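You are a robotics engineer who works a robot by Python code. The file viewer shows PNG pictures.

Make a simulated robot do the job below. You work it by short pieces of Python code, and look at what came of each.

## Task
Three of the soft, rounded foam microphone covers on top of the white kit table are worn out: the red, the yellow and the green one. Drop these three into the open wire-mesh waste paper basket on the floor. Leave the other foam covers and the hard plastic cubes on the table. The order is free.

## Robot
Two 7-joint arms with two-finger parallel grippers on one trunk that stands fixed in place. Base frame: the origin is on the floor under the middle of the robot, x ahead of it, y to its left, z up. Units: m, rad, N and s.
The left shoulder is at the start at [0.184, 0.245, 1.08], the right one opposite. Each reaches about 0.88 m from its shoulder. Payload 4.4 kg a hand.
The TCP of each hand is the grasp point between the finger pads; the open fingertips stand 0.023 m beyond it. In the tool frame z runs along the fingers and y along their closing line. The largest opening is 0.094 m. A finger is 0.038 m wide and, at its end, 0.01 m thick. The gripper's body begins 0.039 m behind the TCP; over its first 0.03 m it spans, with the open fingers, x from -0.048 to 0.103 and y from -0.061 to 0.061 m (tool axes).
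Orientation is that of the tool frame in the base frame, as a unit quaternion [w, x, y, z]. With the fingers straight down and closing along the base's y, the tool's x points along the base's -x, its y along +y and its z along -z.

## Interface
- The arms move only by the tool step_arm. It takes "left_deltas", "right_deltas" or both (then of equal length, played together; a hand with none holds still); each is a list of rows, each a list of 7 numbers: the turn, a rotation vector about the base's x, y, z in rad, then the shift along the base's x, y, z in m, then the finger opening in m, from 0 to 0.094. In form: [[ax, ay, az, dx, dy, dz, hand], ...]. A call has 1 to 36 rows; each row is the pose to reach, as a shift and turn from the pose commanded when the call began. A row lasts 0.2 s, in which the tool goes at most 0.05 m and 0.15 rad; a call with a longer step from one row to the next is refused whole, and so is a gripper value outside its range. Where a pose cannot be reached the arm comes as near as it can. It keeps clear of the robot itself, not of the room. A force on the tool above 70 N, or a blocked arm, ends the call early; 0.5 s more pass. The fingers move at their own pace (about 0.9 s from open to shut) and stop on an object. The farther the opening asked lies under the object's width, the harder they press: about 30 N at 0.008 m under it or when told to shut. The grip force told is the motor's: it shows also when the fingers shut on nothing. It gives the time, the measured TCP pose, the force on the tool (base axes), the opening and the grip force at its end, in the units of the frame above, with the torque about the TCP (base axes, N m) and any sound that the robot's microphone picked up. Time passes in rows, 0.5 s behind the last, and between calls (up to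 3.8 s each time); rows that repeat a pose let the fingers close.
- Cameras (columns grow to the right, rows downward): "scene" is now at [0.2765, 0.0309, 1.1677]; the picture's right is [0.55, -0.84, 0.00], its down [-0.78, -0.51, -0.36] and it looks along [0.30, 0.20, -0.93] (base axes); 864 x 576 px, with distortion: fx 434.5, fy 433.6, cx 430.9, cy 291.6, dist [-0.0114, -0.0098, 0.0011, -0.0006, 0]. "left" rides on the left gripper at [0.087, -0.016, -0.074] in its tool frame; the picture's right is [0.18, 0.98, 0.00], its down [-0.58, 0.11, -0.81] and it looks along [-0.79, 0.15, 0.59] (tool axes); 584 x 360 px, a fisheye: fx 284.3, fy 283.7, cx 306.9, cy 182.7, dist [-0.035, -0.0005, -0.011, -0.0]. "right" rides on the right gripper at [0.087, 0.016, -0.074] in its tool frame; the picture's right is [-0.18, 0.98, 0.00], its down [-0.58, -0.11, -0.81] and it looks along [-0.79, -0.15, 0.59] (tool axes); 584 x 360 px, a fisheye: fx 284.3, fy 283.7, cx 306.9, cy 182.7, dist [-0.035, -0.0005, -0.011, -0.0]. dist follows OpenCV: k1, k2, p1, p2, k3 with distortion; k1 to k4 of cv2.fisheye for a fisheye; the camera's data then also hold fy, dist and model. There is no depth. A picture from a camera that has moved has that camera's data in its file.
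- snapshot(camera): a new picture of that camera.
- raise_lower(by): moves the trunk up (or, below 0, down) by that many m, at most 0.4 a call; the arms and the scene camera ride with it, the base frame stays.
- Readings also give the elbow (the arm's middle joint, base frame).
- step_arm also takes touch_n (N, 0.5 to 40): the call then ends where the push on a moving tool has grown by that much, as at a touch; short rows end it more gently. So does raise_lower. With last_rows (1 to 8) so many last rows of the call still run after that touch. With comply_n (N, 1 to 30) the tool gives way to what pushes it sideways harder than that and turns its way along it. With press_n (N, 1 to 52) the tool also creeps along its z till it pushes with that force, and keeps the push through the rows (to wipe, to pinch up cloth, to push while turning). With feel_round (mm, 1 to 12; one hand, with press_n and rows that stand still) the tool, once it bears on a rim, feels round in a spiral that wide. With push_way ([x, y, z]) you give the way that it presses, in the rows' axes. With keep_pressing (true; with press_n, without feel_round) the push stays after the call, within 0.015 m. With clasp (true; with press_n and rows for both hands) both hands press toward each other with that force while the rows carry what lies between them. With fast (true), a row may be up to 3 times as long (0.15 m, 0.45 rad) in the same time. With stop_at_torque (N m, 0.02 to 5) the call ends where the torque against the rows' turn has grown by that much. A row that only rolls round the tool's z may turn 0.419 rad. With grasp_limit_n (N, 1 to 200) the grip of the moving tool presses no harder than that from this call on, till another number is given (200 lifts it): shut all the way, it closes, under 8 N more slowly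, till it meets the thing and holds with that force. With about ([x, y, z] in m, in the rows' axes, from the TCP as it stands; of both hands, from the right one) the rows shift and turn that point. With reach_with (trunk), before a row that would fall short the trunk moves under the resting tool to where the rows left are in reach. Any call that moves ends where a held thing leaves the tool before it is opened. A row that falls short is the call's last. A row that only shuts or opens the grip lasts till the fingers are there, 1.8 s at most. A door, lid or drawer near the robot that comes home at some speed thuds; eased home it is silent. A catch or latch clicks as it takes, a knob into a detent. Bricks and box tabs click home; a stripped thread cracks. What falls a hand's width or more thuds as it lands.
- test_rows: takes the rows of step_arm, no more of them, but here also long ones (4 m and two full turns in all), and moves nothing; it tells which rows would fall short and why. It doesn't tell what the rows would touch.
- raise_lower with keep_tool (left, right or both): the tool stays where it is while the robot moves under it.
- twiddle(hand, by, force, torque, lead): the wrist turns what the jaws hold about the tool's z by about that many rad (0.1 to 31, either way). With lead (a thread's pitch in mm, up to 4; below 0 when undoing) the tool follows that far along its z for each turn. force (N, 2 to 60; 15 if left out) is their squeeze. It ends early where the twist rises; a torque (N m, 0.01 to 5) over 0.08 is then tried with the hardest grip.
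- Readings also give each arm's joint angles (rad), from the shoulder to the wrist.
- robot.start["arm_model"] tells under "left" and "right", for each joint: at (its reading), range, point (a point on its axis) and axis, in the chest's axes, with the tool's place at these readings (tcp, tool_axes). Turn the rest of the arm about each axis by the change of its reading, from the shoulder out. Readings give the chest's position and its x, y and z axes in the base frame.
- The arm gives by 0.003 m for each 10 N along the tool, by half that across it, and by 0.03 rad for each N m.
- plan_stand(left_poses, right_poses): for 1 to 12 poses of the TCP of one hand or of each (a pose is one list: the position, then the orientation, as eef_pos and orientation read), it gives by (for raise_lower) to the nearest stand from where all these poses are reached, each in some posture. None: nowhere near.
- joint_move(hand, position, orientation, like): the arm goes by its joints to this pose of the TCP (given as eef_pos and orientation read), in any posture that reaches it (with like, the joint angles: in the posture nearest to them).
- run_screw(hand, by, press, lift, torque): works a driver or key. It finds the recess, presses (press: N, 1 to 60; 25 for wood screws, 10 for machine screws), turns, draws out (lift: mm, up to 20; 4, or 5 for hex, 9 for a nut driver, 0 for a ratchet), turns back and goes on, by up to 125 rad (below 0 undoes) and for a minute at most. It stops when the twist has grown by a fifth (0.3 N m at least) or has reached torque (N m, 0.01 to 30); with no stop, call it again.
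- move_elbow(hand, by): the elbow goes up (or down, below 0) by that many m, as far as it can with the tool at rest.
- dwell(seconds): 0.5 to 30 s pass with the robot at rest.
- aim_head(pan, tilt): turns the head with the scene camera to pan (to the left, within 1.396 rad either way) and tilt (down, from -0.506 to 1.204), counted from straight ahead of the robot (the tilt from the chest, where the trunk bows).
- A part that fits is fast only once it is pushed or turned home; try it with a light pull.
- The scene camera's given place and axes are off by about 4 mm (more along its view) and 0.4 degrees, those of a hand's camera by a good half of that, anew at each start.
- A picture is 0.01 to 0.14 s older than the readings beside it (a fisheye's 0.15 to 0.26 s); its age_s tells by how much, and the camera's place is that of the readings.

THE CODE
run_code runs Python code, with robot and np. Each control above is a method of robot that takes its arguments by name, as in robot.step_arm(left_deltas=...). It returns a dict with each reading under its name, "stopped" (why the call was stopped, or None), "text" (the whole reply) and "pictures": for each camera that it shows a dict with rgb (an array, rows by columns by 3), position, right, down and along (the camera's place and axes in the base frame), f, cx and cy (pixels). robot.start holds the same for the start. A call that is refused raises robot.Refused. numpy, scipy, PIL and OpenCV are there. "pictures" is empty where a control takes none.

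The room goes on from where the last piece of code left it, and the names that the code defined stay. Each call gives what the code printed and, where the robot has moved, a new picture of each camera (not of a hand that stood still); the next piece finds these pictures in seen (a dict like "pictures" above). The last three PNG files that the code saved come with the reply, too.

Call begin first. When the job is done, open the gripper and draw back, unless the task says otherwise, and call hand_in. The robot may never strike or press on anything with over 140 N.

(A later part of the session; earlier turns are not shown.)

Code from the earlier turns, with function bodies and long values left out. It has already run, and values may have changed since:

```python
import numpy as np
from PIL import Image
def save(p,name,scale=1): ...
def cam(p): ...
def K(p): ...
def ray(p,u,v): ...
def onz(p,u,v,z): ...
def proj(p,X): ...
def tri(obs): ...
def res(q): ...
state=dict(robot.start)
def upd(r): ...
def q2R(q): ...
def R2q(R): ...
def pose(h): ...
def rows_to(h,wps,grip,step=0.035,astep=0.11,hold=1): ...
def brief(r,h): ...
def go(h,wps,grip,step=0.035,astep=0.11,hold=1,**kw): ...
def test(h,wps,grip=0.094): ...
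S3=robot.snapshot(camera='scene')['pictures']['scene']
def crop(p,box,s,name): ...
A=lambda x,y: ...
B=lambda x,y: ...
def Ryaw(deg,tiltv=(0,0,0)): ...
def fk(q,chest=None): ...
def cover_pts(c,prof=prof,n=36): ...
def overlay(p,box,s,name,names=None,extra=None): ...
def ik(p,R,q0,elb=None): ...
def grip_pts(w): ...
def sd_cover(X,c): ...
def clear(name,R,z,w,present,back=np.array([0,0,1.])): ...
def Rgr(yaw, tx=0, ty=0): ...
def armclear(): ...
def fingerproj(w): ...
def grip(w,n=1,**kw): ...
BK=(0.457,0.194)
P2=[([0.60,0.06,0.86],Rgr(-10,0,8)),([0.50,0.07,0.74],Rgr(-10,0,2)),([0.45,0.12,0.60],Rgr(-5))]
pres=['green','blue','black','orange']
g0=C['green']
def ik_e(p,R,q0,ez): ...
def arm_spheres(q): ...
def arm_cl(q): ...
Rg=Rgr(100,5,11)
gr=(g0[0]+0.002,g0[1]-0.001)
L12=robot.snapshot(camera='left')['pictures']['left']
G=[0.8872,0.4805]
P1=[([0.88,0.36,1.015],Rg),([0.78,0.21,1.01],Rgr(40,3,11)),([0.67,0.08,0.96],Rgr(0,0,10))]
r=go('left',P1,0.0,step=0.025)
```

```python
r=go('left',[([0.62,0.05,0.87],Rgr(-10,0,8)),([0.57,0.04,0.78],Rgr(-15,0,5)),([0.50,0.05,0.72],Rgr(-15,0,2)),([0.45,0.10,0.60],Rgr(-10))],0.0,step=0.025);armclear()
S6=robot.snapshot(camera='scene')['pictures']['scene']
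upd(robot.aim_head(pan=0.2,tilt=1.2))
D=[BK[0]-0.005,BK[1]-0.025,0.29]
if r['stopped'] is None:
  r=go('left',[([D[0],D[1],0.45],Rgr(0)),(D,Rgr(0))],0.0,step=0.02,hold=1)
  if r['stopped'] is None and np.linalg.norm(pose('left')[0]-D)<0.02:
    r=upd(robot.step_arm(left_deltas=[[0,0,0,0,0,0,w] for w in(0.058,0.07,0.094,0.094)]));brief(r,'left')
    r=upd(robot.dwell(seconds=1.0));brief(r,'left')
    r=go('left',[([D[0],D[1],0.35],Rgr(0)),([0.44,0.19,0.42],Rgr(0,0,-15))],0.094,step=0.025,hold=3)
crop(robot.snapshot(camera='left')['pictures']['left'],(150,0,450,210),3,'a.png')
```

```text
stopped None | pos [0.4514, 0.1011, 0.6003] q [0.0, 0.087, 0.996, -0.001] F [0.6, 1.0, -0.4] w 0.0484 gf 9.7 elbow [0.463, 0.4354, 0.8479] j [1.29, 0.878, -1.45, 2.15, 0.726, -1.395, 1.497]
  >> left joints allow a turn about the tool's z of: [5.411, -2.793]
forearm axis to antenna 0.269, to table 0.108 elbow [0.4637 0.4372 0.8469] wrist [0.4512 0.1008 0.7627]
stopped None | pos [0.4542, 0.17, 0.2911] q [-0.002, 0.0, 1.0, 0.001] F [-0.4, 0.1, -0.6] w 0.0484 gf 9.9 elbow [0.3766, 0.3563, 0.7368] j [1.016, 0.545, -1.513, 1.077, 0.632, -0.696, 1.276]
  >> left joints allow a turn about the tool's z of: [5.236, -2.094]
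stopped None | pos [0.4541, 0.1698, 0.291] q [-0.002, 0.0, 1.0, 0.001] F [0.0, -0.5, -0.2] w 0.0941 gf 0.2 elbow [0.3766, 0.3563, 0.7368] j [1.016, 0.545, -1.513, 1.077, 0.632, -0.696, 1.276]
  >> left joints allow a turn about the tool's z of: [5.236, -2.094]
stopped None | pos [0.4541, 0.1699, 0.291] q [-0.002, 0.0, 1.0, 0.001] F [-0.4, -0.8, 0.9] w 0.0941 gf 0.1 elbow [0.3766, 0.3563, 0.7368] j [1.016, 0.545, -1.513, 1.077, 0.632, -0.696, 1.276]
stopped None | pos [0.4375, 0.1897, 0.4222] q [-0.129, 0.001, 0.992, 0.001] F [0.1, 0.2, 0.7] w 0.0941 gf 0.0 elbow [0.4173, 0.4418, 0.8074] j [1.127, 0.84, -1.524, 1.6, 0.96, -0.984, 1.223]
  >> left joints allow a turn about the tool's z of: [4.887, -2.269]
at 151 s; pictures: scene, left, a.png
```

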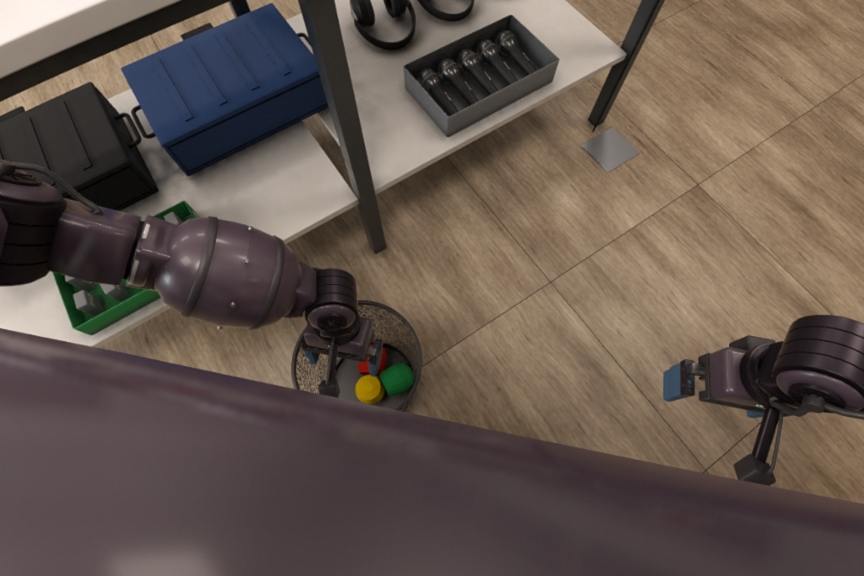

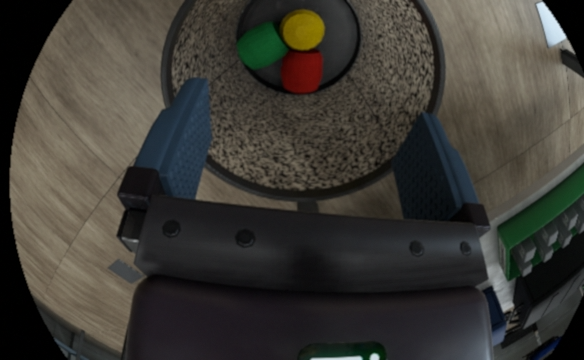

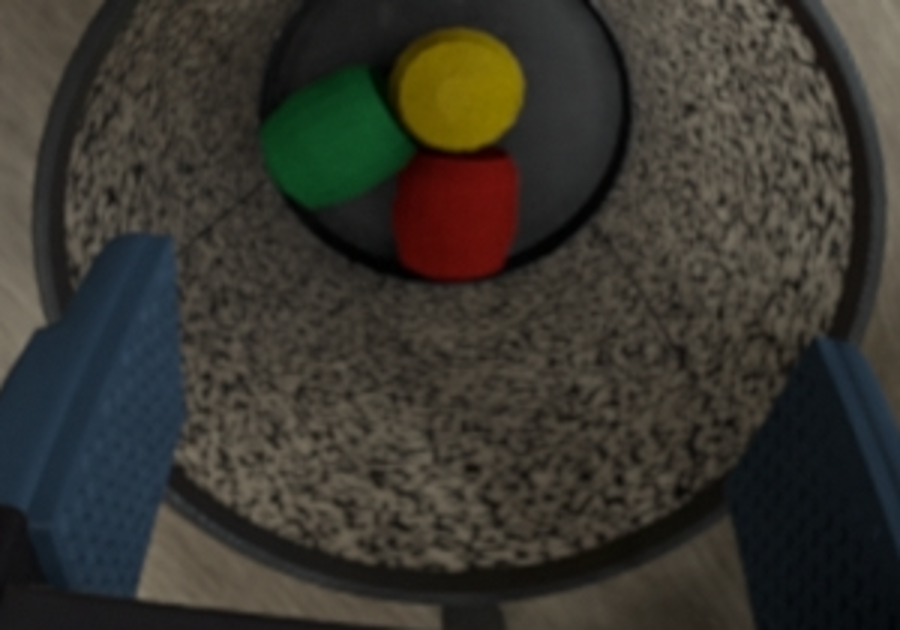

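```python
r=go('left',[([0.40,0.20,0.52],Rgr(0))],0.094,step=0.025);armclear()
r=upd(robot.raise_lower(by=0.298));brief(r,'left')
upd(robot.aim_head(pan=0.5,tilt=0.6))
S7=robot.snapshot(camera='scene')['pictures']['scene'];print(cam(S7)['position'],cam(S3)['position'])
Image.fromarray(np.concatenate([S3['rgb'][190:420,0:640],S7['rgb'][190:420,0:640]],0)).resize((1280,920),Image.BICUBIC).save('a.png')
```

```text
stopped None | pos [0.4121, 0.1957, 0.4841] q [-0.044, 0.0, 0.999, 0.0] F [0.9, -0.1, -0.5] w 0.0941 gf 0.1 elbow [0.4024, 0.4888, 0.8361] j [1.089, 0.983, -1.51, 1.937, 0.648, -1.08, 1.492]
  >> left hand out of reach, approached as far as the arm can: row 4 (row 4: the arm would meet the robot's body; short by 0.014 m and 0.035 rad)
  >> left joints allow a turn about the tool's z of: [5.411, -2.269]
forearm axis to antenna 0.307, to table 0.117 elbow [0.4016 0.4857 0.8344] wrist [0.4273 0.1954 0.646 ]
stopped None | pos [0.413, 0.1966, 0.782] q [-0.043, -0.001, 0.999, -0.002] F [-0.6, -0.4, -0.6] w 0.0941 gf 0.1 elbow [0.2395, 0.4413, 1.1038] j [0.478, 0.667, -1.175, 1.52, 0.834, -1.206, 0.948]
[0.1355, 0.0428, 1.516] [0.1357, 0.0427, 1.5162]
at 158 s; pictures: scene, right, left, a.png
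```

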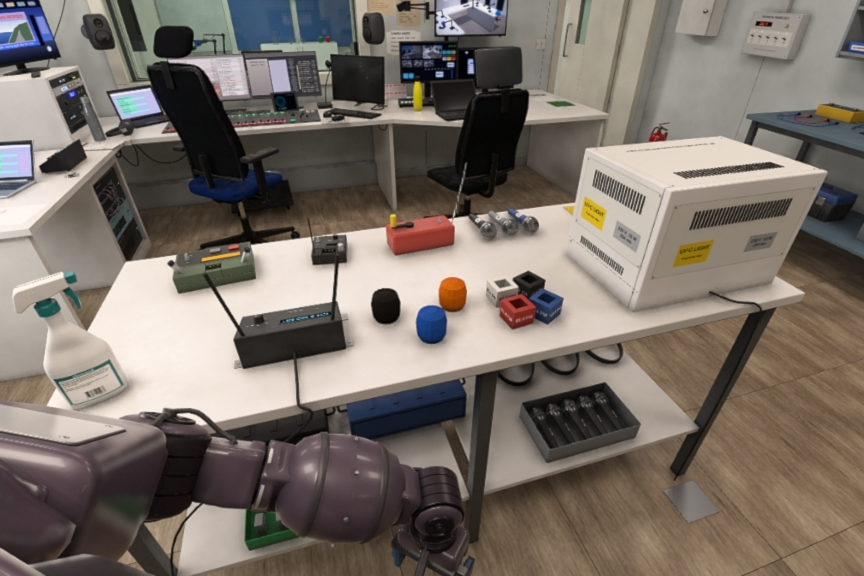

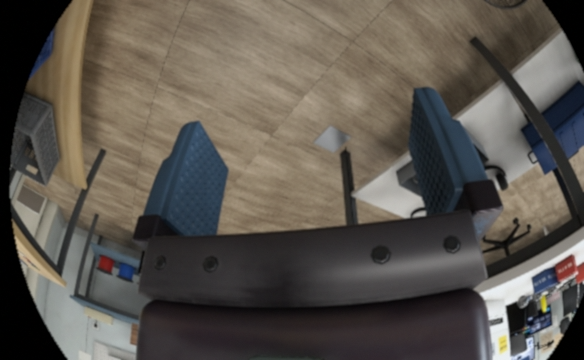

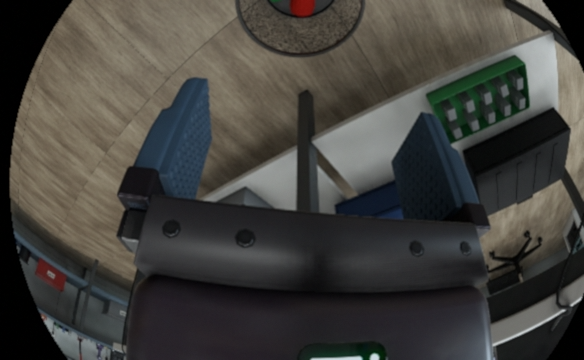

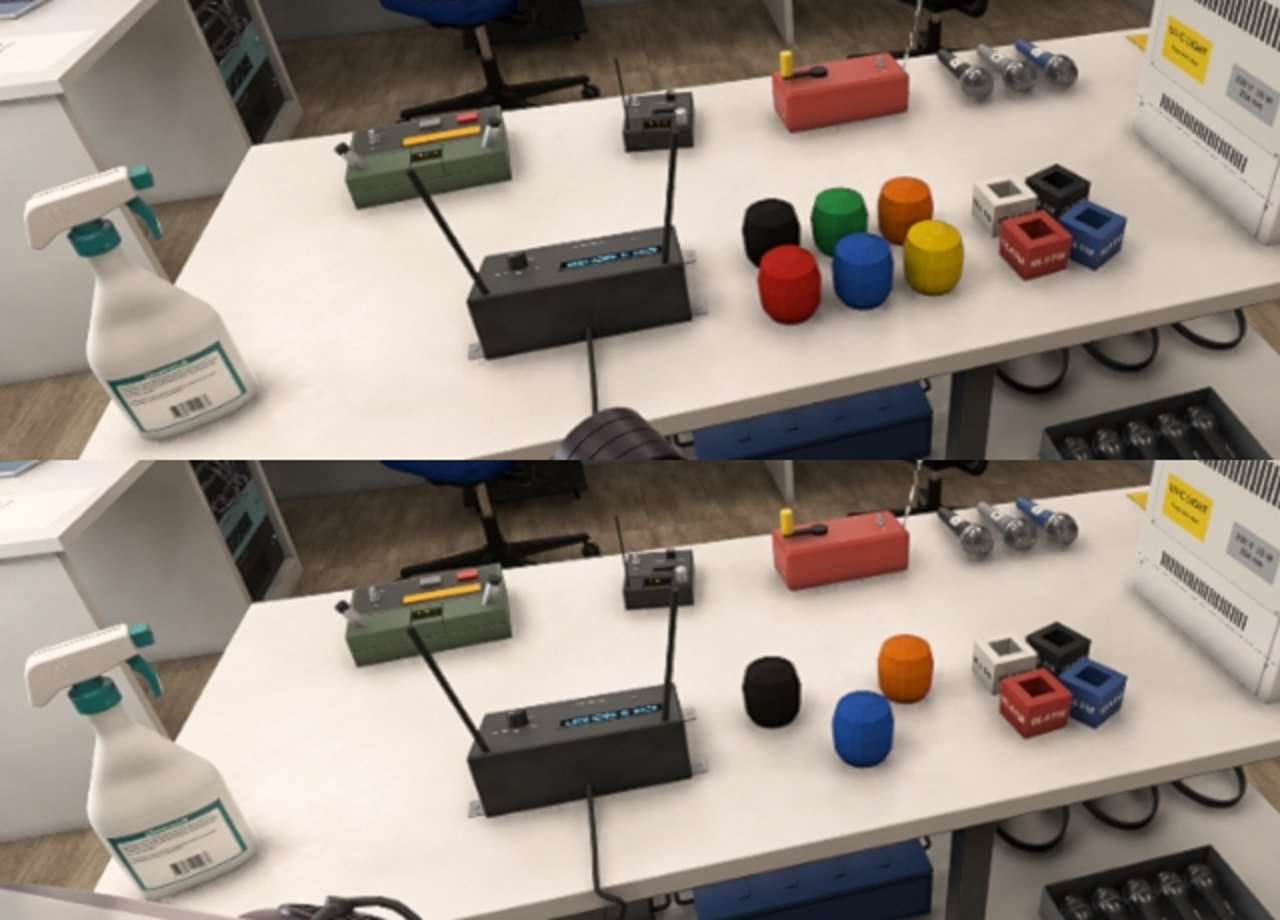

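Request:
hand_in()

```text
Handed in.
```

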